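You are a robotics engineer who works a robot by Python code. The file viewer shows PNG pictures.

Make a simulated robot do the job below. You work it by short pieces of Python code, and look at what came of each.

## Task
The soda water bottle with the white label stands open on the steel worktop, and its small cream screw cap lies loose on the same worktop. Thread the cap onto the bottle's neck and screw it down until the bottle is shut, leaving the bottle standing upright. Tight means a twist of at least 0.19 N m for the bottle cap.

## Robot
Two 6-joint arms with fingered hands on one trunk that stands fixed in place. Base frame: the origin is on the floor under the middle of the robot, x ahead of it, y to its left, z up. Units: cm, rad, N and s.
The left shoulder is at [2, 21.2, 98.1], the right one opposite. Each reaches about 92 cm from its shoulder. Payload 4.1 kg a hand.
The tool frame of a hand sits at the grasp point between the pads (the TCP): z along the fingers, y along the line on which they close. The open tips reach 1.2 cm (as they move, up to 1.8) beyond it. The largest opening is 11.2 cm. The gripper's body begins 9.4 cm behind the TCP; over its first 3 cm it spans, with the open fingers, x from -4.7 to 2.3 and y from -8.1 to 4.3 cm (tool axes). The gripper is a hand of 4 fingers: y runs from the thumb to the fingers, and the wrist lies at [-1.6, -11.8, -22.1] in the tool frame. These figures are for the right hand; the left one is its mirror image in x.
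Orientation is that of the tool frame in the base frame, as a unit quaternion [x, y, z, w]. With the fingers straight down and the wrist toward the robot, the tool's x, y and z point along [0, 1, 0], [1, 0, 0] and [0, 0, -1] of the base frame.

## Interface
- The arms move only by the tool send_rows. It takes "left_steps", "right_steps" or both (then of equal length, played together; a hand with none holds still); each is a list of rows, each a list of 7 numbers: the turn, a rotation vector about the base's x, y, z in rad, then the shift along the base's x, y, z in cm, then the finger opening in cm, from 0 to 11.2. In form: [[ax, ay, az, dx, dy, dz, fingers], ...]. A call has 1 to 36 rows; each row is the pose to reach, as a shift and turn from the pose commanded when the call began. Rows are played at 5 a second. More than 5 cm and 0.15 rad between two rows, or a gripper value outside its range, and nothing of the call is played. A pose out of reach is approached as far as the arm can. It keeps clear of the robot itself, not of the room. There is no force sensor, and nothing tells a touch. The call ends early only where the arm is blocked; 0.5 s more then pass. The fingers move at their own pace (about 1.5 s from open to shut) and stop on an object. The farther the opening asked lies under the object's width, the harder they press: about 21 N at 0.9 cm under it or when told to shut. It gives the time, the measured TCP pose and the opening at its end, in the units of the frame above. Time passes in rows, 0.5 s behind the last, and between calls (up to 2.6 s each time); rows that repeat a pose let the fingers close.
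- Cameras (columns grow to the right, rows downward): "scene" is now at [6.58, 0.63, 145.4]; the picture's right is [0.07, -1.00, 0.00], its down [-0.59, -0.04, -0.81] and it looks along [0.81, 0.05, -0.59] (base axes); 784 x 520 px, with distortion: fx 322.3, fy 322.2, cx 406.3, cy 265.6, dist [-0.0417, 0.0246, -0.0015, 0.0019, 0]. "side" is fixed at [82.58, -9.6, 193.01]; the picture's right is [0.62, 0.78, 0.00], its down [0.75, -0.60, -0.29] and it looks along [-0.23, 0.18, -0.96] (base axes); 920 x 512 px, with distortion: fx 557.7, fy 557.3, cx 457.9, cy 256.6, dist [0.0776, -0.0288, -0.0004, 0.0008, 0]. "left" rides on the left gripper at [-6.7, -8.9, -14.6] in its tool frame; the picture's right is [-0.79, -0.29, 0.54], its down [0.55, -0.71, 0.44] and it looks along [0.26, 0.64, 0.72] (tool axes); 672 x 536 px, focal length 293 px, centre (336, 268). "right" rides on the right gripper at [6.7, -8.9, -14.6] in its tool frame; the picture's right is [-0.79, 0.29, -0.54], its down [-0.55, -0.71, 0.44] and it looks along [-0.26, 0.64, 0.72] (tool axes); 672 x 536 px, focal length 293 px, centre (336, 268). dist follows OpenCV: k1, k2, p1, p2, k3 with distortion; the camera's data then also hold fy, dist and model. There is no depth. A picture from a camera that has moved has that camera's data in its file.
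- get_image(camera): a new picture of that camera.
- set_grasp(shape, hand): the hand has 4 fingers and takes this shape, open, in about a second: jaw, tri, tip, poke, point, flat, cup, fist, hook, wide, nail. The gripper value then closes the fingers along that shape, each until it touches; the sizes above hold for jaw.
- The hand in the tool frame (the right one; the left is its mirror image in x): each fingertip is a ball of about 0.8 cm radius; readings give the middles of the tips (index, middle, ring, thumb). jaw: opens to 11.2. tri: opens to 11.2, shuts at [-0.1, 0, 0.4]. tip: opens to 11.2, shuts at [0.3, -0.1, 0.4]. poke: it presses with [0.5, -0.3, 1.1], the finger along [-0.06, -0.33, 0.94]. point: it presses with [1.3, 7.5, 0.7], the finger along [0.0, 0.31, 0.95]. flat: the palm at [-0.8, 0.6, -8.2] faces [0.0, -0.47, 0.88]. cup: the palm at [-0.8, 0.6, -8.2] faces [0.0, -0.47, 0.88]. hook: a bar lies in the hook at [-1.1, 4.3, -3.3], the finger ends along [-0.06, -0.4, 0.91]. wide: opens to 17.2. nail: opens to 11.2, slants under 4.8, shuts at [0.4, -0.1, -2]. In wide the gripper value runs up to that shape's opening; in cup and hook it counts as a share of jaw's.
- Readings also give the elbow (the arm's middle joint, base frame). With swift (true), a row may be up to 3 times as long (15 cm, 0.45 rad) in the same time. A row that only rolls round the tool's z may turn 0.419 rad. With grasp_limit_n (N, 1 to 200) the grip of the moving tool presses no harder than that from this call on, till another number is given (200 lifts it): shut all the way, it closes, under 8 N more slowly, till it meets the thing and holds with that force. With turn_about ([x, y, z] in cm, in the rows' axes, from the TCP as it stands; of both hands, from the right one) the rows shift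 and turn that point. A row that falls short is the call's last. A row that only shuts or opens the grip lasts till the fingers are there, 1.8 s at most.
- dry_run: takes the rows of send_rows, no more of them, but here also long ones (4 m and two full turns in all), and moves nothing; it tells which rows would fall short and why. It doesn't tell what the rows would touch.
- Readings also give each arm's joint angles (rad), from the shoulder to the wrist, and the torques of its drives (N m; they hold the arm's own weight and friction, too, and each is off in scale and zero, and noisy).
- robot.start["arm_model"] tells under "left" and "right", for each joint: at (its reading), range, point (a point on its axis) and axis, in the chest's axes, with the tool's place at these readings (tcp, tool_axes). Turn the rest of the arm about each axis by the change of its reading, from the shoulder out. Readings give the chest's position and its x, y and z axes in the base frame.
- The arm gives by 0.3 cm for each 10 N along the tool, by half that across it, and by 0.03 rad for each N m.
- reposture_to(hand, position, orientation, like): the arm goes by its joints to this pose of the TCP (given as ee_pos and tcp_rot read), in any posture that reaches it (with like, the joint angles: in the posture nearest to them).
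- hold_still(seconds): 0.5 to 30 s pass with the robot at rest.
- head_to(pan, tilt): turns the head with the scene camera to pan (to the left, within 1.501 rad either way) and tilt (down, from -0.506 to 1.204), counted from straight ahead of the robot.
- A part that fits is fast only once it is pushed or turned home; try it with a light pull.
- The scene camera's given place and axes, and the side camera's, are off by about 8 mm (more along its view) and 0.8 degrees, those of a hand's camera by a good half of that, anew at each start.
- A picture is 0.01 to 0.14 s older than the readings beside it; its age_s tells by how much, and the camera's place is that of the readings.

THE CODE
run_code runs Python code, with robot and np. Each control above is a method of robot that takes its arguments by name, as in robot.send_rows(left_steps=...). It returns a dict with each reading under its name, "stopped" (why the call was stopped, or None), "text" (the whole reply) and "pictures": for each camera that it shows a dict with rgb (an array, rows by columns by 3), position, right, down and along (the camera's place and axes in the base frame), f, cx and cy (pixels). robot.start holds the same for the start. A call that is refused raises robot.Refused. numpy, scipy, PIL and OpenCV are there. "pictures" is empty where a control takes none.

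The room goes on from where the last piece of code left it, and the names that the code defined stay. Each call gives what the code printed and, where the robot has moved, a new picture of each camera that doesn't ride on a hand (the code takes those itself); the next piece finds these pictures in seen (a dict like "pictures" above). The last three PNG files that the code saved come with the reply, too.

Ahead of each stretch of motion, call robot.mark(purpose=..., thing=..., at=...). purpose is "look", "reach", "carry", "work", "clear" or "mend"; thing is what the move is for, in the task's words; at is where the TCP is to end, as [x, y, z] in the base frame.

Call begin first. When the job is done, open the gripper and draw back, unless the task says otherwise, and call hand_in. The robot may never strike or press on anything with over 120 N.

Request:
begin()

```text
The code runs in /workdir/runs/start0.
time_s: 0.0
left_ee_pos: [41.14, 21.41, 120.28]
left_tcp_rot: [0.707, 0.707, 0.0, 0.0]
left_opening: 11.15
left_shape: jaw
left_fingertips: [[-1.21, 6.34, 0.37], [1.09, 6.42, 0.32], [3.36, 6.35, 0.06], [0.01, -6.45, 0.17]]
left_joint angles: [-0.618, -0.059, 0.0, 1.721, -0.674, 1.162, 0.675]
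left_joint torques: [-2.18, -3.39, 0.42, -6.84, -1.41, -0.8, 0.11]
left_elbow: [3.16, 33.17, 133.47]
right_ee_pos: [28.35, -15.27, 129.52]
right_tcp_rot: [0.707, 0.707, 0.0, 0.0]
right_opening: 11.15
right_shape: jaw
right_fingertips: [[1.29, 6.34, 0.44], [-1.02, 6.43, 0.44], [-3.41, 6.41, 0.04], [-0.01, -6.43, 0.23]]
right_joint angles: [-1.175, -0.113, 0.0, 1.548, -0.728, 1.693, 0.956]
right_joint torques: [-1.55, 0.9, 0.22, -5.5, -1.52, -0.57, 0.07]
right_elbow: [1.59, -34.53, 132.96]
chest position: [0.01, -0.09, 97.93]
chest axes: [[1.0, 0.0, 0.0], [0.0, 1.0, 0.0], [0.0, 0.0, 1.0]]
head pan, tilt: [0.066, 0.627]
at 0 s; pictures: scene, side
```

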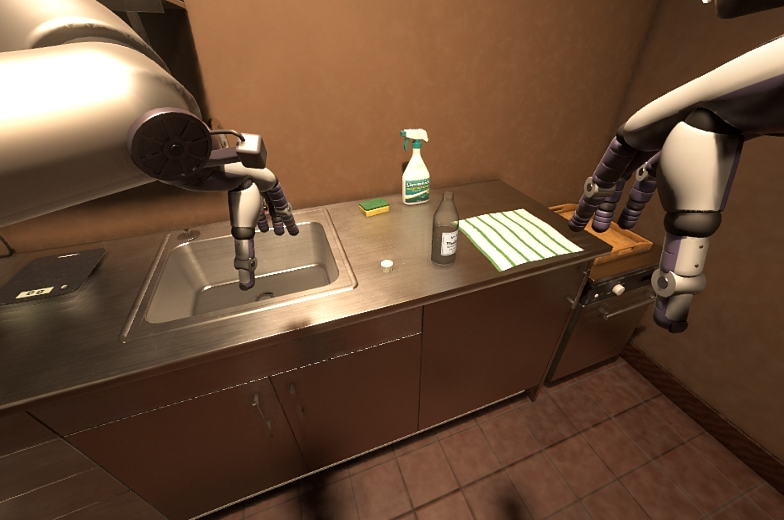

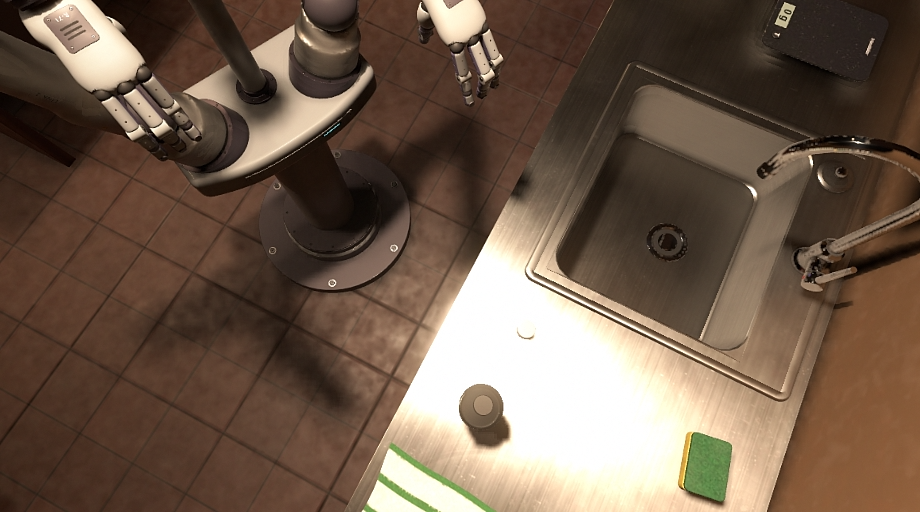

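```python
import numpy as np, cv2
from PIL import Image
S=robot.start
print(S.keys())
for k,v in S['pictures'].items():
    print(k,{a:(b if a!='rgb' else b.shape) for a,b in v.items()})
print(S['arm_model'])
def crop(p,x0,y0,x1,y1,s,name):
    im=Image.fromarray(p['rgb'][y0:y1,x0:x1]).resize(((x1-x0)*s,(y1-y0)*s),Image.BICUBIC); im.save(name)
crop(S['pictures']['scene'],360,170,500,290,7,'a.png')
crop(S['pictures']['side'],430,300,570,460,6,'b.png')
L=robot.get_image(camera='left'); R=robot.get_image(camera='right')
print(L.keys(), L['text'])
Image.fromarray(np.hstack([L['pictures']['left']['rgb'],R['pictures']['right']['rgb']])).save('c.png')
```

```text
dict_keys(['stopped', 'text', 'time_s', 'left_ee_pos', 'left_tcp_rot', 'left_opening', 'left_shape', 'left_fingertips', 'left_joint angles', 'left_joint torques', 'left_elbow', 'right_ee_pos', 'right_tcp_rot', 'right_opening', 'right_shape', 'right_fingertips', 'right_joint angles', 'right_joint torques', 'right_elbow', 'chest position', 'chest axes', 'head pan, tilt', 'pictures', 'arm_model'])
scene {'position': array([  6.58,   0.63, 145.4 ]), 'right': array([ 0.0655, -0.9979,  0.    ]), 'down': array([-0.5853, -0.0384, -0.8099]), 'along': array([ 0.8081,  0.0531, -0.5866]), 'f': 322.3, 'cx': 406.3, 'cy': 265.6, 'fy': 322.2, 'dist': array([-0.0417,  0.0246, -0.0015,  0.0019,  0.    ]), 'model': 'radial', 'age_s': 0.114, 'rgb': (520, 784, 3)}
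right {'position': array([ 19.36,  -8.59, 144.1 ]), 'right': array([ 0.2871, -0.7925,  0.538 ]), 'down': array([-0.7104, -0.5529, -0.4353]), 'along': array([ 0.6425, -0.2573, -0.7218]), 'f': 293.1, 'cx': 336.0, 'cy': 268.0, 'age_s': 0.099, 'rgb': (536, 672, 3)}
left {'position': array([ 32.21,  14.78, 134.78]), 'right': array([-0.2855, -0.7927, -0.5387]), 'down': array([-0.71  ,  0.5525, -0.4368]), 'along': array([ 0.6438,  0.2577, -0.7204]), 'f': 293.1, 'cx': 336.0, 'cy': 268.0, 'age_s': 0.117, 'rgb': (536, 672, 3)}
side {'position': array([ 82.58,  -9.6 , 193.01]), 'right': array([0.6232, 0.782 , 0.    ]), 'down': array([ 0.7488, -0.5968, -0.2883]), 'along': array([-0.2255,  0.1797, -0.9575]), 'f': 557.7, 'cx': 457.9, 'cy': 256.6, 'fy': 557.3, 'dist': array([ 0.0776, -0.0288, -0.0004,  0.0008,  0.    ]), 'model': 'radial', 'age_s': 0.102, 'rgb': (512, 920, 3)}
{'left': {'at': [-0.61837, -0.06021, 0.0, 1.72124, -0.67317, 1.16152, 0.67492], 'range': [[-2.25147, 2.25147], [-1.46608, 2.05949], [0.0, 0.0], [0.03491, 2.56563], [-2.86234, 2.86234], [-2.00713, 2.00713], [-3.00197, 3.00197]], 'point': [[2.0, 15.66, -15.14], [2.0, 21.19, 0.0], [1.45, 25.38, 10.34], [3.13, 33.25, 35.38], [10.69, 29.16, 39.87], [29.31, 23.1, 44.38], [33.52, 23.1, 38.79]], 'axis': [[0.0, 0.3429, 0.9394], [0.5797, 0.7655, -0.2794], [0.0, 0.0, 0.0], [0.5797, 0.7655, -0.2794], [-0.8115, 0.5732, -0.1133], [0.499, 0.7808, 0.3759], [-0.6018, 0.0, 0.7987]], 'slides': [False, False, False, False, False, False, False], 'tcp': [41.13, 21.45, 22.24], 'tool_axes': [[0.0, 1.0, 0.0], [1.0, 0.0, -0.0001], [-0.0001, 0.0, -1.0]]}, 'right': {'at': [-1.17426, -0.11292, 0.0, 1.54758, -0.72867, 1.69279, 0.95714], 'range': [[-2.25147, 2.25147], [-1.46608, 2.05949], [0.0, 0.0], [0.03491, 2.56563], [-2.86234, 2.86234], [-2.00713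, 2.00713], [-3.00197, 3.00197]], 'point': [[2.0, -15.66, -15.14], [2.0, -21.19, 0.0], [1.51, -26.09, 10.03], [1.77, -34.52, 34.94], [5.02, -28.89, 42.13], [16.42, -16.98, 53.63], [20.63, -16.98, 48.04]], 'axis': [[0.0, 0.3429, -0.9394], [-0.9224, 0.3628, 0.1324], [0.0, 0.0, 0.0], [-0.9224, 0.3628, 0.1324], [0.3827, 0.8119, 0.4409], [-0.6533, 0.5752, -0.4923], [0.6018, 0.0, -0.7987]], 'slides': [False, False, False, False, False, False, False], 'tcp': [28.24, -15.34, 31.49], 'tool_axes': [[-0.0006, 1.0, -0.0004], [1.0, 0.0006, 0.0], [0.0, -0.0004, -1.0]]}}
dict_keys(['stopped', 'text', 'taken', 'pictures']) taken
at 0 s; pictures: a.png, b.png, c.png
```

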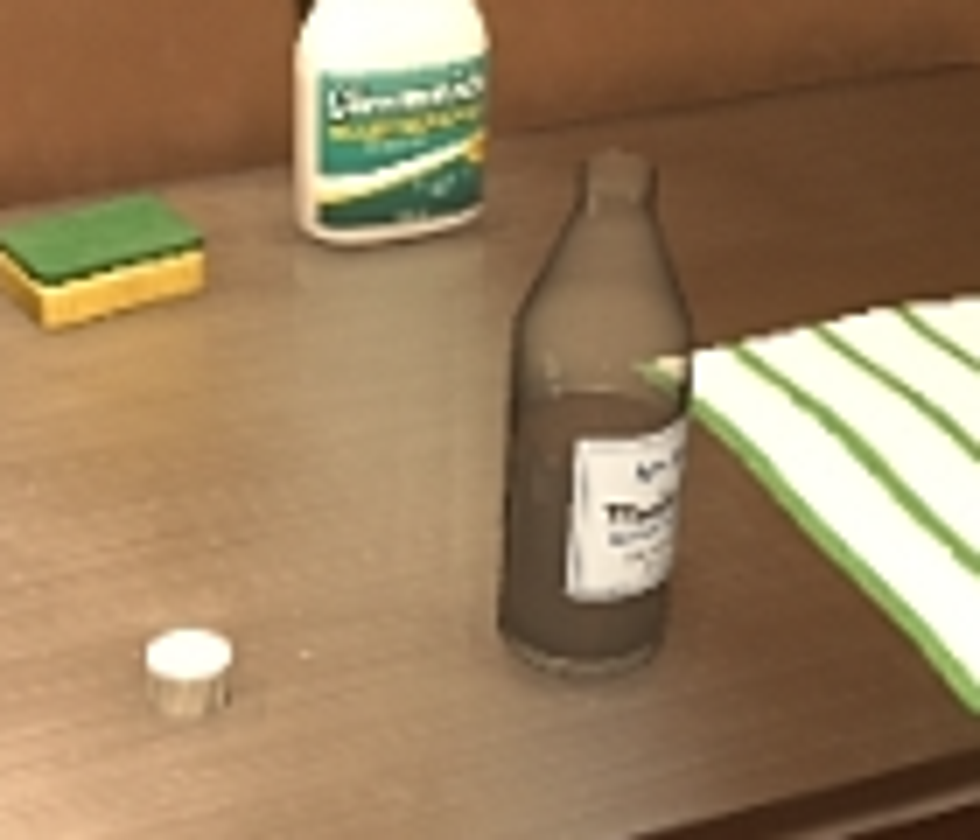

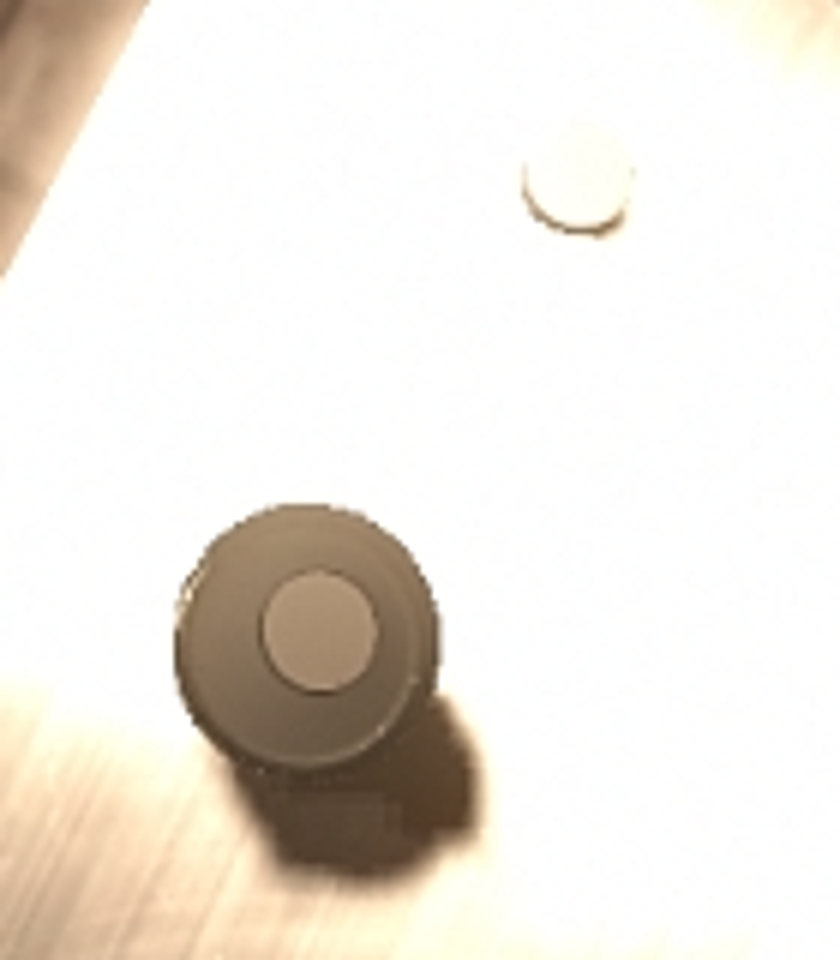

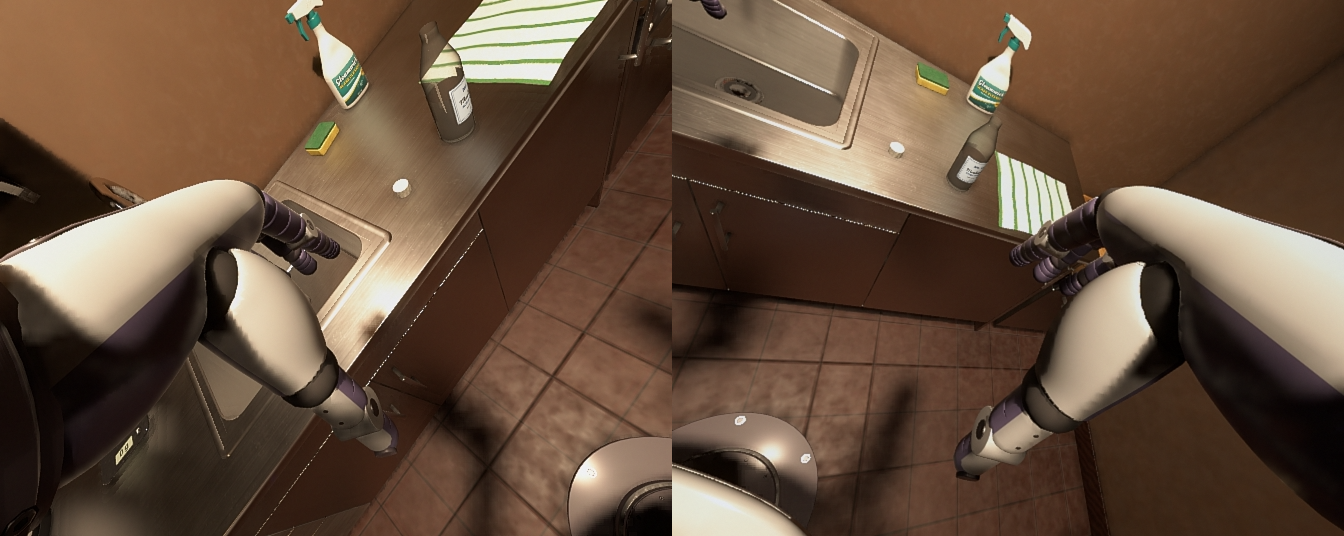

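```python
P0=S['pictures']
crop(P0['left'],380,10,490,210,5,'a.png')
crop(P0['right'],205,105,345,205,7,'b.png')
def ray(p,u,v):
    fy=p.get('fy',p['f'])
    if 'dist' in p:
        K=np.array([[p['f'],0,p['cx']],[0,fy,p['cy']],[0,0,1]])
        x,y=cv2.undistortPoints(np.array([[[u,v]]],float),K,np.array(p['dist']))[0,0]
    else: x,y=(u-p['cx'])/p['f'],(v-p['cy'])/fy
    d=x*np.array(p['right'])+y*np.array(p['down'])+np.array(p['along'])
    return np.array(p['position']),d/np.linalg.norm(d)
def proj(p,X):
    X=np.atleast_2d(X)-np.array(p['position'])
    c=np.stack([X@p['right'],X@p['down'],X@p['along']],1)
    K=np.array([[p['f'],0,p['cx']],[0,p.get('fy',p['f']),p['cy']],[0,0,1]])
    o,_=cv2.projectPoints(c,np.zeros(3),np.zeros(3),K,np.array(p.get('dist',np.zeros(5)),float))
    return o[:,0]
def tri(rs):
    A=np.zeros((3,3));b=np.zeros(3)
    for o,d in rs:
        M=np.eye(3)-np.outer(d,d);A+=M;b+=M@o
    X=np.linalg.solve(A,b)
    return X,[round(float(np.linalg.norm((np.eye(3)-np.outer(d,d))@(X-o))),2) for o,d in rs]
def atz(r,z):
    o,d=r; return o+d*(z-o[2])/d[2]
```

```text
at 0 s; pictures: a.png, b.png
```

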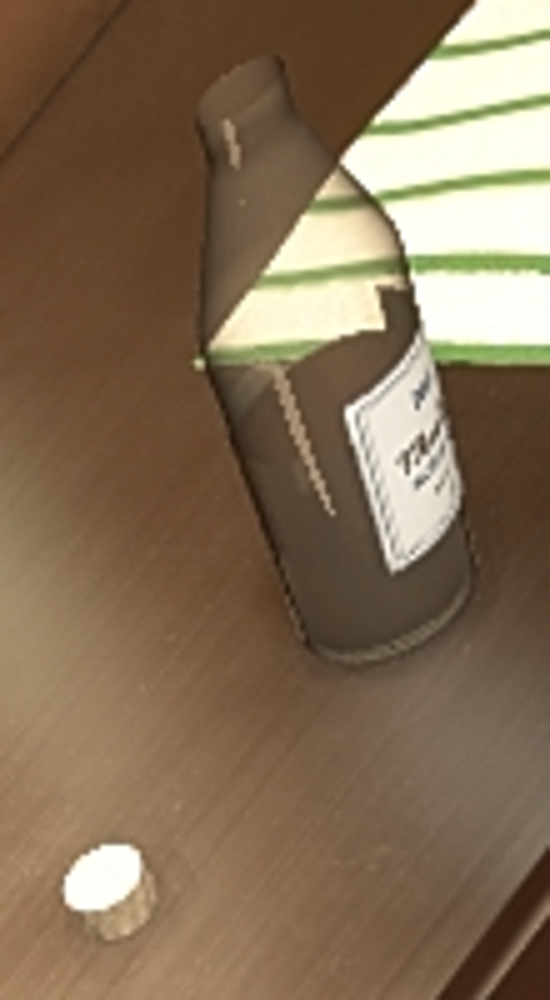

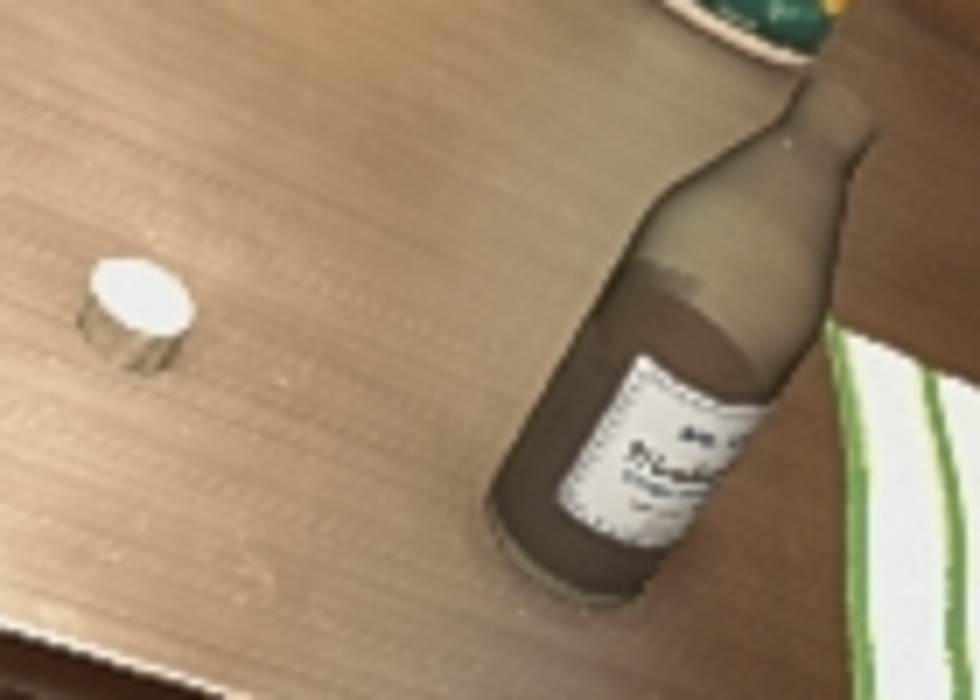

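```python
cap={'scene':(360+189/7,170+655/7),'side':(430+578/6,300+174/6),'left':(380+103/5,10+877/5),'right':(205+141/7,105+296/7)}
mouth={'scene':(360+617/7,170+165/7),'side':(430+320/6,300+631/6),'left':(380+238/5,10+88/5),'right':(205+843/7,105+105/7)}
base={'scene':(360+580/7,170+635/7),'left':(380+385/5,10+612/5),'right':(205+565/7,105+545/7)}
for n,dd in (('cap',cap),('mouth',mouth),('base',base)):
    print(n,tri([ray(P0[k],*v) for k,v in dd.items()]))
    if 'side' in dd:
        print('  ',tri([ray(P0[k],*v) for k,v in dd.items() if k!='scene']))
    print('  LR',tri([ray(P0[k],*v) for k,v in dd.items() if k in('left','right')]))
```

```text
cap (array([77.29894359, 10.39156265, 93.28437097]), [1.01, 0.14, 0.22, 1.13])
   (array([77.37089325, 10.39667373, 92.52714373]), [0.06, 0.64, 0.6])
  LR (array([78.15149906, 10.47967658, 91.84315112]), [0.6, 0.6])
mouth (array([ 82.70943266,  -5.05858602, 111.61253315]), [1.14, 0.07, 0.41, 0.82])
   (array([ 82.74872383,  -5.14369657, 110.96008009]), [0.09, 0.28, 0.29])
  LR (array([ 83.54551681,  -5.2990561 , 110.5787745 ]), [0.23, 0.23])
base (array([83.40418022, -5.0524378 , 90.46947924]), [1.16, 0.35, 1.18])
  LR (array([84.89916058, -5.39352214, 88.41877281]), [0.52, 0.52])
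at 0 s; pictures: none, as the robot has not moved
```

```python
from scipy.spatial.transform import Rotation as Rot
from scipy.optimize import least_squares
AM=S['arm_model']; CH=np.array(S['chest position'])
def fk(h,q,full=False):
    m=AM[h]; R=np.eye(3); t=np.zeros(3); pts=[];axs=[]
    for i in range(7):
        a=np.array(m['axis'][i]); p=np.array(m['point'][i])
        pts.append(R@p+t+CH); axs.append(R@a)
        if i==2: continue
        Ri=Rot.from_rotvec(a/np.linalg.norm(a)*(q[i]-m['at'][i])).as_matrix()
        t=t+R@(p-Ri@p); R=R@Ri
    T=R@np.array(m['tcp'])+t+CH; Rt=R@np.array(m['tool_axes']).T
    return (T,Rt,np.array(pts),np.array(axs)) if full else (T,Rt)
IDX=[0,1,3,4,5,6]
def ik(h,pos,Rm,q0):
    rg=np.array(AM[h]['range'])[IDX]
    def f(x):
        q=np.zeros(7);q[IDX]=x
        T,Rt=fk(h,q)
        return np.r_[T-pos,20*Rot.from_matrix(Rt@Rm.T).as_rotvec()]
    x0=np.clip(np.array(q0)[IDX],rg[:,0]+1e-3,rg[:,1]-1e-3)
    r=least_squares(f,x0,bounds=(rg[:,0],rg[:,1]),max_nfev=60)
    q=np.zeros(7);q[IDX]=r.x
    return q,np.linalg.norm(r.fun)
DOWN=np.array([[0,1,0],[1,0,0],[0,0,-1.]]).T
def Rz(a): return Rot.from_euler('z',a,degrees=True).as_matrix()
def Ry(a): return Rot.from_euler('y',a,degrees=True).as_matrix()
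def Rx(a): return Rot.from_euler('x',a,degrees=True).as_matrix()
np.set_printoptions(precision=2,suppress=True,linewidth=160)
zt=90.4
for uv in [(610,10),(520,180),(430,345),(352,510)]: print('edge side',atz(ray(P0['side'],*uv),zt))
for uv in [(0,410),(300,335),(600,254)]: print('edge scene',atz(ray(P0['scene'],*uv),zt))
print('sink corner',atz(ray(P0['side'],527,272),zt),'cloth',atz(ray(P0['side'],392,445),zt),atz(ray(P0['side'],490,510),zt))
print('tap',tri([ray(P0['side'],765,170),ray(P0['scene'],225,130)]))
qL=S['left_joint angles'];qR=S['right_joint angles']
for yaw in (-30,-20,-10,0,10):
  for tilt in (0,5,10):
    q,e=ik('left',np.array([77.4,10.4,92]),Rz(yaw)@Ry(-tilt)@DOWN,qL); print(yaw,tilt,q,round(e,2))
```

```text
edge side [35.25 70.28 90.4 ]
edge side [53.64 29.34 90.4 ]
edge side [68.46 -4.88 90.4 ]
edge side [ 81.93 -31.67  90.4 ]
edge scene [33.21 75.65 90.4 ]
edge scene [54.11 27.8  90.4 ]
edge scene [ 92.27 -53.66  90.4 ]
sink corner [69.   18.03 90.4 ] cloth [ 77.95 -20.5   90.4 ] [ 96.32 -13.72  90.4 ]
tap (array([ 81.26,  44.55, 126.26]), [3.09, 3.09])
-30 0 [-0.23  1.27  0.    0.26 -0.13  1.04 -0.36] 1.2
-30 5 [-0.21  1.27  0.    0.24 -0.08  1.01 -0.41] 0.04
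-30 10 [ 0.01  1.04  0.    0.85 -2.86 -0.57  2.29] 0.73
-20 0 [-0.25  1.27  0.    0.29 -0.26  1.01 -0.13] 0.5
-20 5 [-0.24  1.11  0.    0.68 -0.29  0.71 -0.07] 0.0
-20 10 [-0.23  1.01  0.    0.94 -0.35  0.47 -0.01] 0.0
-10 0 [-0.28  1.27  0.    0.32 -0.4   1.    0.11] 0.03
-10 5 [-0.27  1.06  0.    0.87 -0.57  0.61  0.33] 0.0
-10 10 [-0.24  0.97  0.    1.13 -0.86  0.38  0.62] 0.0
0 0 [-0.3   1.2   0.    0.55 -0.59  0.9   0.44] 0.0
0 5 [-0.28  1.05  0.    0.95 -0.83  0.62  0.72] 0.0
0 10 [-0.25  0.97  0.    1.2  -1.2   0.46  1.08] 0.0
10 0 [-0.32  1.22  0.    0.55 -0.72  0.95  0.68] 0.0
10 5 [-0.31  1.07  0.    0.95 -0.98  0.72  0.99] 0.0
10 10 [-0.29  1.    0.    1.18 -1.29  0.6   1.31] 0.0
at 0 s; pictures: none, as the robot has not moved
```

```python
def sweep(h,pos,Rf,q0,angles):
    out=[];q=q0
    for a in angles:
        q2,e=ik(h,pos,Rf(a),q)
        if e>0.1: break
        if out and np.abs(q2-q).max()>0.7: break
        q=q2; out.append((a,q))
    return out
for pos in [(83,-5,112),(66,10,112),(55,5,112),(50,5,112),(45,5,105),(45,5,112),(40,5,105),(40,0,100),(40,5,112),(45,10,100),(48,10,95),(45,0,95)]:
    pos=np.array(pos,float)
    q0,e=ik('left',pos,DOWN,qL)
    if e>0.1: print(pos,'no');continue
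    a=sweep('left',pos,lambda a:Rz(a)@DOWN,q0,range(0,250,10))
    b=sweep('left',pos,lambda a:Rz(a)@DOWN,q0,range(0,-300,-10))
    print(pos,a[-1][0],a[-1][1],b[-1][0],b[-1][1])
```

```text
[ 83.  -5. 112.] no
[ 66.  10. 112.] 30 [-0.54  0.88  0.    0.71 -0.86  1.4   1.05] -30 [-0.39  0.83  0.    0.54 -0.2   1.26 -0.22]
[ 55.   5. 112.] 70 [-0.73  0.89  0.    0.82 -0.88  1.88  1.83] -90 [-0.4   0.9   0.    0.29  0.28  1.82 -1.08]
[ 50.   5. 112.] 80 [-0.79  0.8   0.    1.01 -0.79  1.95  2.1 ] -110 [-0.42  0.81  0.    0.48  0.35  1.91 -1.35]
[ 45.   5. 105.] 110 [-0.77  0.81  0.    1.18 -0.5   2.01  2.72] -150 [-0.47  0.81  0.    0.81  0.27  2.   -1.99]
[ 45.   5. 112.] 80 [-0.86  0.66  0.    1.28 -0.72  1.91  2.24] -130 [-0.47  0.74  0.    0.66  0.36  2.01 -1.61]
[ 40.   5. 105.] 120 [-0.8   0.72  0.    1.31 -0.35  2.01  2.97] -170 [-0.57  0.72  0.    1.05  0.19  2.   -2.26]
[ 40.   0. 100.] 110 [-0.87  0.82  0.    1.37 -0.39  1.86  2.9 ] -190 [-0.68  0.87  0.    1.05  0.09  1.99 -2.52]
[ 40.   5. 112.] 90 [-0.91  0.6   0.    1.36 -0.6   1.99  2.48] -140 [-0.53  0.61  0.    0.93  0.34  1.96 -1.75]
[ 45.  10. 100.] 130 [-0.62  0.79  0.    1.28 -0.38  1.93  3.  ] -170 [-0.43  0.81  0.    1.    0.1   1.99 -2.41]
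[48. 10. 95.] 130 [-0.57  0.89  0.    1.24 -0.42  1.86  2.98] -30 [-0.34  0.29  0.    2.24 -1.13  0.18  0.79]
[45.  0. 95.] 120 [-0.76  0.99  0.    1.16 -0.38  1.88  2.97] -40 [-0.54  0.37  0.    2.24 -1.18  0.17  0.89]
at 0 s; pictures: none, as the robot has not moved
```

```python
def toolR(r,h): return Rot.from_quat(r[h+'_tcp_rot']).as_matrix()
def toolT(r,h): return np.array(r[h+'_ee_pos'],float)
def overlay(p,pts,box,s,name=None,lines=()):
    x0,y0,x1,y1=box
    im=np.array(Image.fromarray(p['rgb'][y0:y1,x0:x1]).resize(((x1-x0)*s,(y1-y0)*s),Image.BICUBIC))
    for X in pts:
        u,v=proj(p,X)[0]; cv2.circle(im,(int((u-x0)*s),int((v-y0)*s)),3,(0,255,0),-1)
    for Lx,col in lines:
        uv=(proj(p,Lx)-[x0,y0])*s
        cv2.polylines(im,[np.round(uv*16).astype(np.int32)],False,col,1,cv2.LINE_AA,4)
    if name: Image.fromarray(im).save(name)
    return im
tipsR=[toolT(S,'right')+toolR(S,'right')@np.array(t) for t in S['right_fingertips']]
tipsL=[toolT(S,'left')+toolR(S,'left')@np.array(t) for t in S['left_fingertips']]
overlay(P0['scene'],tipsR,(550,60,784,350),3,'a.png')
overlay(P0['scene'],tipsL,(190,120,320,300),5,'b.png')
overlay(P0['side'],tipsL+tipsR,(0,0,520,180),2,'c.png')
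```

```text
at 0 s; pictures: a.png, b.png, c.png
```

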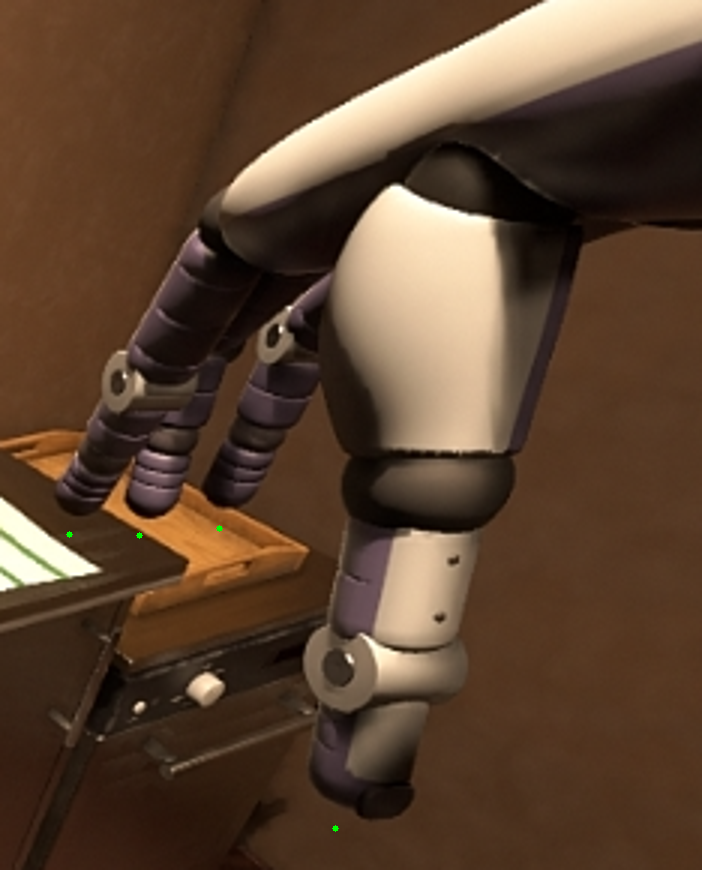

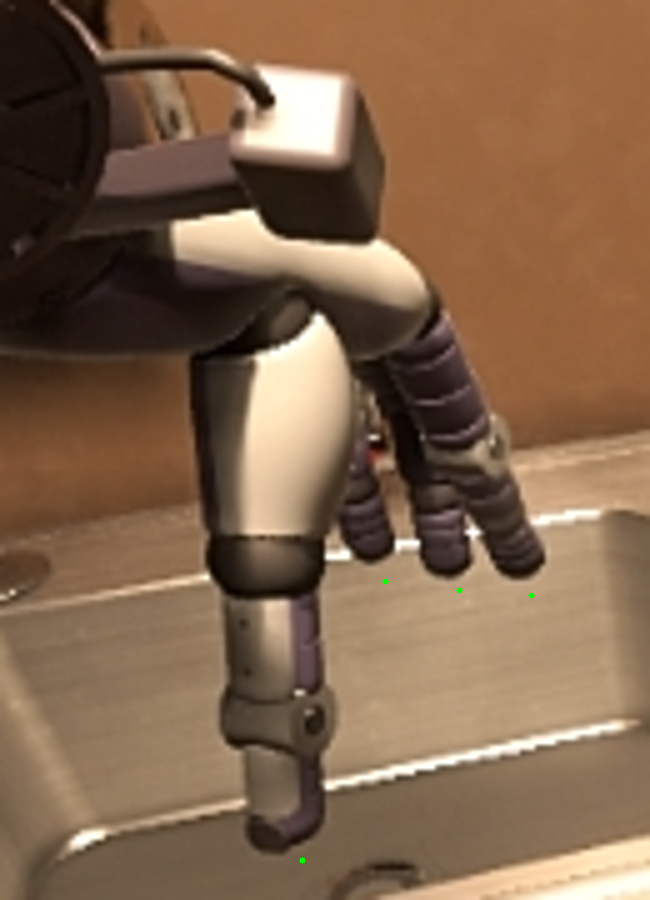

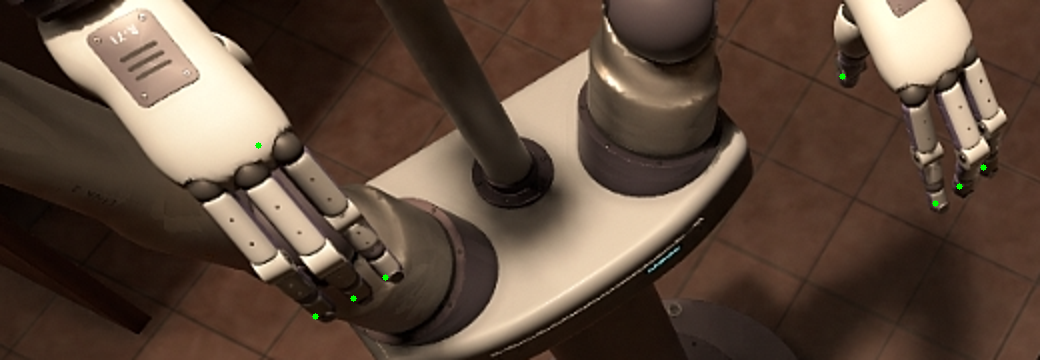

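```python
def ball(p,X,r=0.8):
    X=np.array(X);d=X-p['position'];d/=np.linalg.norm(d)
    a=np.cross(d,[0.3,0.5,0.8]);a/=np.linalg.norm(a);b=np.cross(d,a)
    t=np.linspace(0,2*np.pi,40)[:,None]
    return X+r*(np.cos(t)*a+np.sin(t)*b)
G=(0,255,0)
overlay(P0['left'],[],(240,170,420,470),3,'a.png',[(ball(P0['left'],t),G) for t in tipsL])
overlay(P0['right'],[],(260,170,460,490),3,'b.png',[(ball(P0['right'],t),G) for t in tipsR])
```

```text
at 0 s; pictures: a.png, b.png
```

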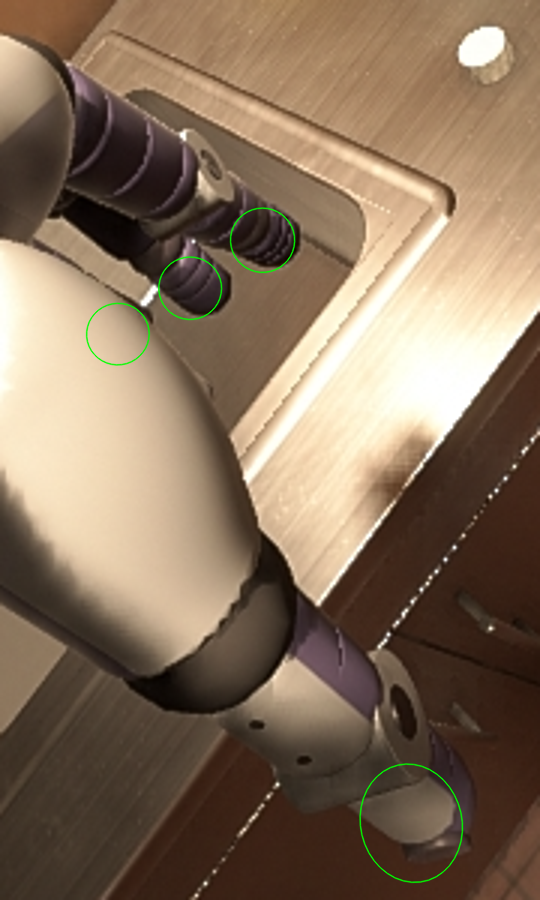

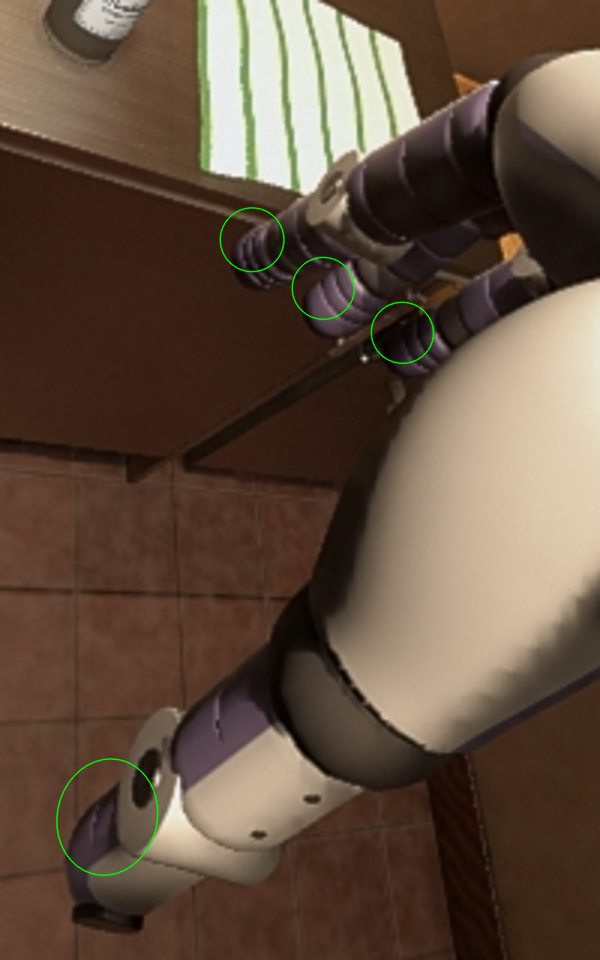

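```python
def gridcrop(p,box,s,step=10):
    x0,y0,x1,y1=box
    im=np.array(Image.fromarray(p['rgb'][y0:y1,x0:x1]).resize(((x1-x0)*s,(y1-y0)*s),Image.BICUBIC))
    return im
def mosaic(ims,name,cols=2):
    h=max(i.shape[0] for i in ims);w=max(i.shape[1] for i in ims)
    rows=(len(ims)+cols-1)//cols
    M=np.zeros((h*rows,w*cols,3),np.uint8)
    for k,i in enumerate(ims): M[(k//cols)*h:(k//cols)*h+i.shape[0],(k%cols)*w:(k%cols)*w+i.shape[1]]=i
    Image.fromarray(M).save(name)
mosaic([gridcrop(P0['scene'],(335,170,415,250),6),gridcrop(P0['side'],(665,425,745,505),6),gridcrop(P0['left'],(285,100,365,180),6),gridcrop(P0['right'],(220,40,300,120),6)],'a.png')
mosaic([gridcrop(P0['scene'],(445,170,605,290),3),gridcrop(P0['side'],(350,392,510,512),3),gridcrop(P0['left'],(430,0,590,120),3),gridcrop(P0['right'],(300,130,460,250),3)],'b.png')
mosaic([gridcrop(P0['scene'],(230,195,390,315),3),gridcrop(P0['side'],(515,200,675,320),3),gridcrop(P0['left'],(250,160,410,280),3),gridcrop(P0['right'],(50,30,210,150),3)],'c.png')
```

```text
at 0 s; pictures: a.png, b.png, c.png
```

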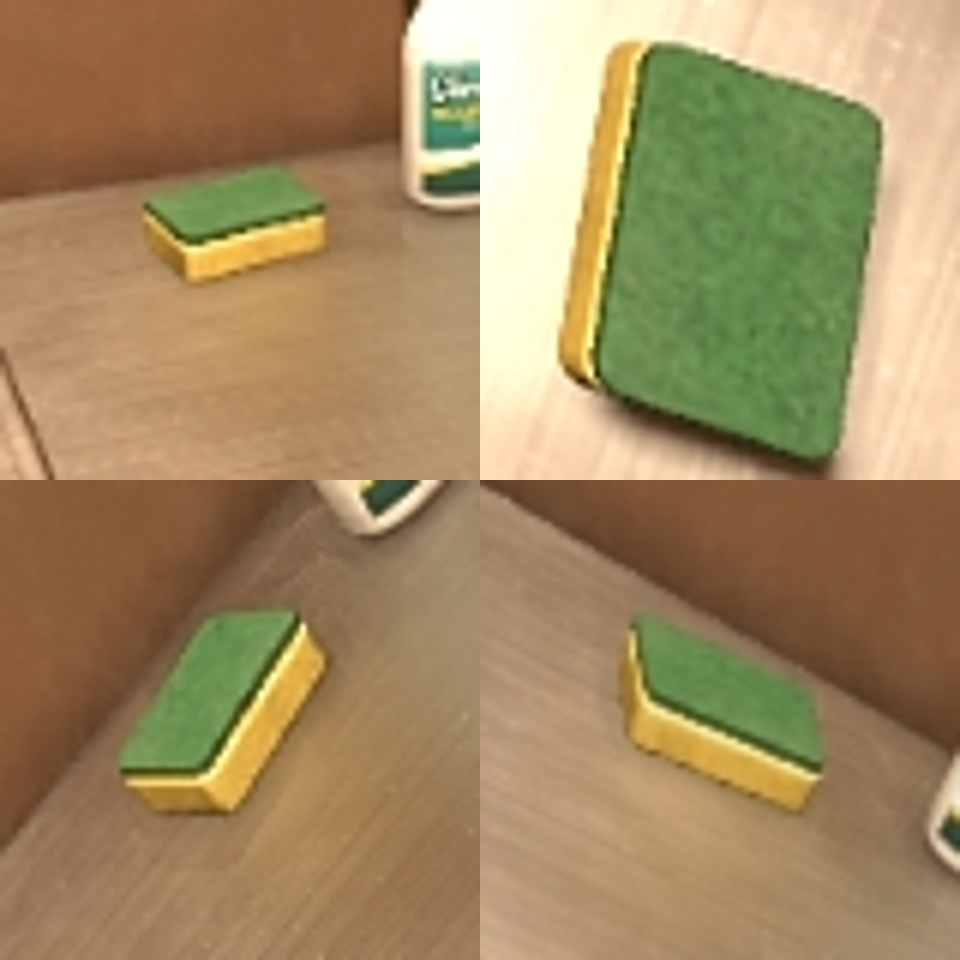

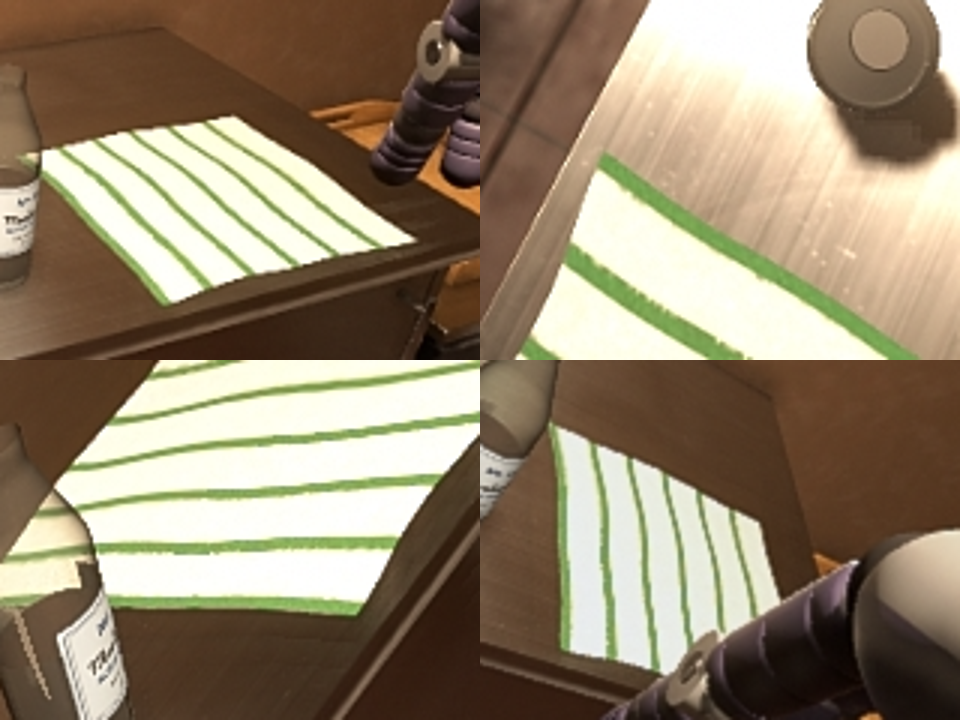

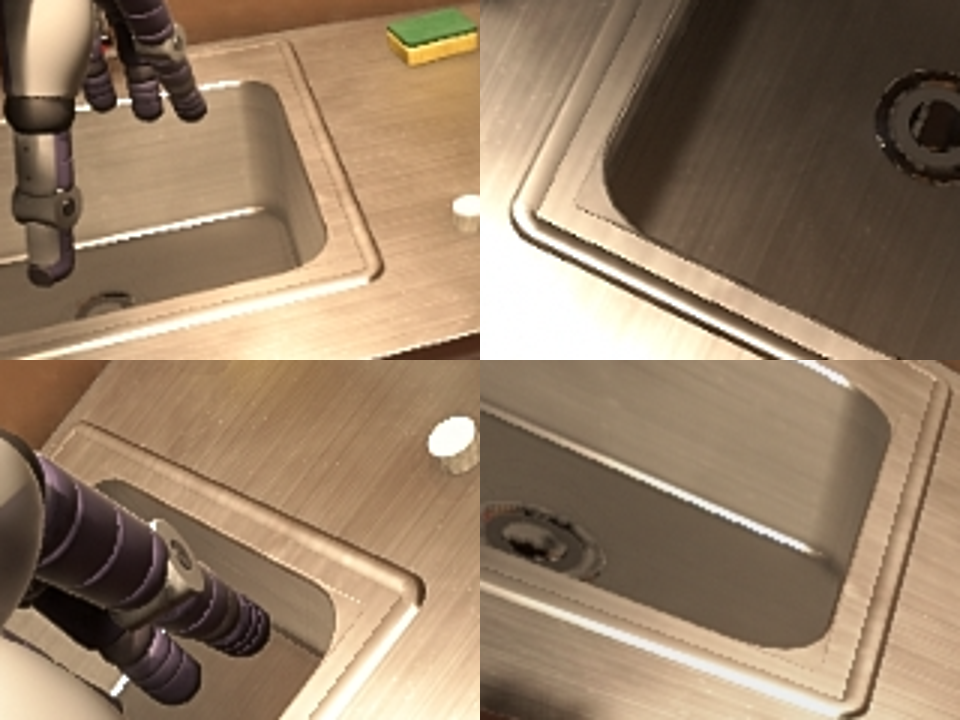

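```python
PICS={('s0',k):v for k,v in P0.items()}
OBS=[]  # (pickey, name or 3D point, uv, sigma)
def add(key,name,uv,sg=0.7): OBS.append((key,name,np.array(uv,float),sg))
for n,dd in (('cap',cap),('mouth',mouth)):
    for k,v in dd.items(): add(('s0',k),n,v,0.5 if n=='cap' else 0.9)
def pk(n,k,o,px,s,sg=0.7): add(('s0',k),n,(o[0]+px[0]/s,o[1]+px[1]/s),sg)
pk('sp','scene',(335,170),(235,201),6);pk('sp','side',(665,425),(260,250),6);pk('sp','left',(285,100),(210,210),6);pk('sp','right',(220,40),(247,208),6)
pk('c1','scene',(445,170),(166,306),3);pk('c1','side',(350,392),(124,152),3);pk('c1','left',(430,0),(357,256),3);pk('c1','right',(300,130),(82,290),3)
pk('c2','scene',(445,170),(208,287),3);pk('c2','side',(350,392),(87,255),3);pk('c2','left',(430,0),(395,181),3);pk('c2','right',(300,130),(128,299),3)
pk('c3','scene',(445,170),(235,116),3);pk('c3','right',(300,130),(280,161),3)
pk('k1','side',(515,200),(96,204),3);pk('k1','left',(250,160),(359,242),3);pk('k1','right',(50,30),(346,304),3)
pk('k2','scene',(230,195),(374,272),3,1.2);pk('k2','side',(515,200),(47,218),3,1.2);pk('k2','left',(250,160),(413,237),3,1.2);pk('k2','right',(50,30),(373,343),3,1.2)
for t,px in zip(tipsR[:3],[(83,490),(155,490),(230,482)]): pk(t,'scene',(550,60),px,3,2)
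for t,px in zip(tipsL[:3],[(519,555),(444,552),(368,538)]): pk(t,'scene',(190,120),px,5,1.5)
for t,px in zip(tipsL[:2],[(270,237),(198,285)]): pk(t,'left',(240,170),px,3,2)
for t,px in zip(tipsR[:3],[(260,260),(333,307),(410,350)]): pk(t,'right',(260,170),px,3,2)
pk(tipsL[3],'left',(240,170),(432,812),3,4);pk(tipsR[3],'right',(260,170),(110,880),3,4)
for t,px in zip(tipsL[:3],[(938,203),(962,186),(987,168)]): pk(t,'side',(0,0),px,2,1.5)
for t,px in zip(tipsR[:3],[(392,273),(359,293),(319,309)]): pk(t,'side',(0,0),px,2,1.5)
CAMS=['scene','side','left','right']
CE={c:np.zeros(6) for c in CAMS}
def corr(p,c,e=None):
    e=CE[c] if e is None else e
    M=np.stack([p['right'],p['down'],p['along']],1)
    q=dict(p); q['position']=np.array(p['position'])+M@e[:3]
    M2=M@Rot.from_rotvec(e[3:]).as_matrix()
    q['right'],q['down'],q['along']=M2.T
    return q
def BA(verbose=True):
    global CE,PTS
    names=sorted({o[1] for o in OBS if isinstance(o[1],str)})
    X0=[tri([ray(corr(PICS[o[0]],o[0][1]),*o[2]) for o in OBS if isinstance(o[1],str) and o[1]==n])[0] for n in names]
    def f(x,show=False):
        ce={c:x[6*i:6*i+6] for i,c in enumerate(CAMS)}; X=x[24:].reshape(-1,3)
        cp={k:corr(PICS[k],k[1],ce[k[1]]) for k in {o[0] for o in OBS}}
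        r=[]
        for k,n,uv,sg in OBS:
            d=proj(cp[k],X[names.index(n)] if isinstance(n,str) else n)[0]-uv
            if show and np.linalg.norm(d)>1.8*sg: print(k,n,d)
            r+=list(d/sg)
        for c in CAMS:
            s=1 if c in('scene','side') else 0.6
            r+=list(ce[c]/(s*np.array([0.6,0.6,0.9,0.01,0.01,0.01])))
        return np.array(r)
    r=least_squares(f,np.r_[np.concatenate([CE[c] for c in CAMS]),np.ravel(X0)],loss='soft_l1',f_scale=2)
    CE={c:r.x[6*i:6*i+6] for i,c in enumerate(CAMS)}
    PTS=dict(zip(names,r.x[24:].reshape(-1,3)))
    cov=np.linalg.inv(r.jac.T@r.jac); sd=np.sqrt(np.diag(cov))[24:].reshape(-1,3)
    if verbose:
        f(r.x,True); print('rms',np.sqrt(np.mean(r.fun**2)))
        for c in CAMS: print(c,CE[c][:3],np.degrees(CE[c][3:]))
        for n,s in zip(names,sd): print(n,PTS[n],s)
BA()
```

```text
rms 0.6115288603656609
scene [0.08 1.22 0.86] [-0.05 -0.01  0.32]
side [-0.1   0.11 -0.29] [-0.01  0.07 -0.52]
left [-0.34 -0.02 -0.26] [-0.22  0.49 -0.01]
right [-0.16 -0.44  0.37] [0.28 0.02 0.44]
c1 [ 78.05 -20.31  90.75] [0.27 0.19 0.36]
c2 [ 81.16 -25.02  90.85] [0.29 0.2  0.38]
c3 [120.83 -36.62  89.51] [6.1  1.85 3.16]
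cap [77.48 10.46 92.85] [0.24 0.15 0.31]
k1 [71.06 21.16 91.88] [0.24 0.19 0.36]
k2 [69.74 18.22 91.13] [0.29 0.21 0.41]
mouth [ 82.94  -5.06 111.13] [0.23 0.15 0.25]
sp [113.02  19.09  93.76] [0.47 0.27 0.47]
at 0 s; pictures: none, as the robot has not moved
```

```python
def circ(c,r,ax=(0,0,1)):
    ax=np.array(ax,float);ax/=np.linalg.norm(ax)
    a=np.cross(ax,[0.9,0.3,0.1]);a/=np.linalg.norm(a);b=np.cross(ax,a)
    t=np.linspace(0,2*np.pi,60)[:,None]
    return np.array(c)+r*(np.cos(t)*a+np.sin(t)*b)
zt=90.8
B=PTS['mouth'].copy(); C=PTS['cap'].copy()
lines=[(circ([B[0],B[1],z],r),G) for z,r in [(zt+0.2,3.4),(104,3.4),(109.5,1.4),(B[2],1.4)]]+[(circ(C,1.62),(255,0,0)),(circ([C[0],C[1],zt],1.62),(255,0,0))]
overlay(corr(P0['scene'],'scene'),[],(370,180,480,280),8,'a.png',lines)
overlay(corr(P0['left'],'left'),[],(380,10,490,210),5,'b.png',lines)
overlay(corr(P0['side'],'side'),[],(450,310,550,440),7,'c.png',lines)
```

```text
at 0 s; pictures: a.png, b.png, c.png
```

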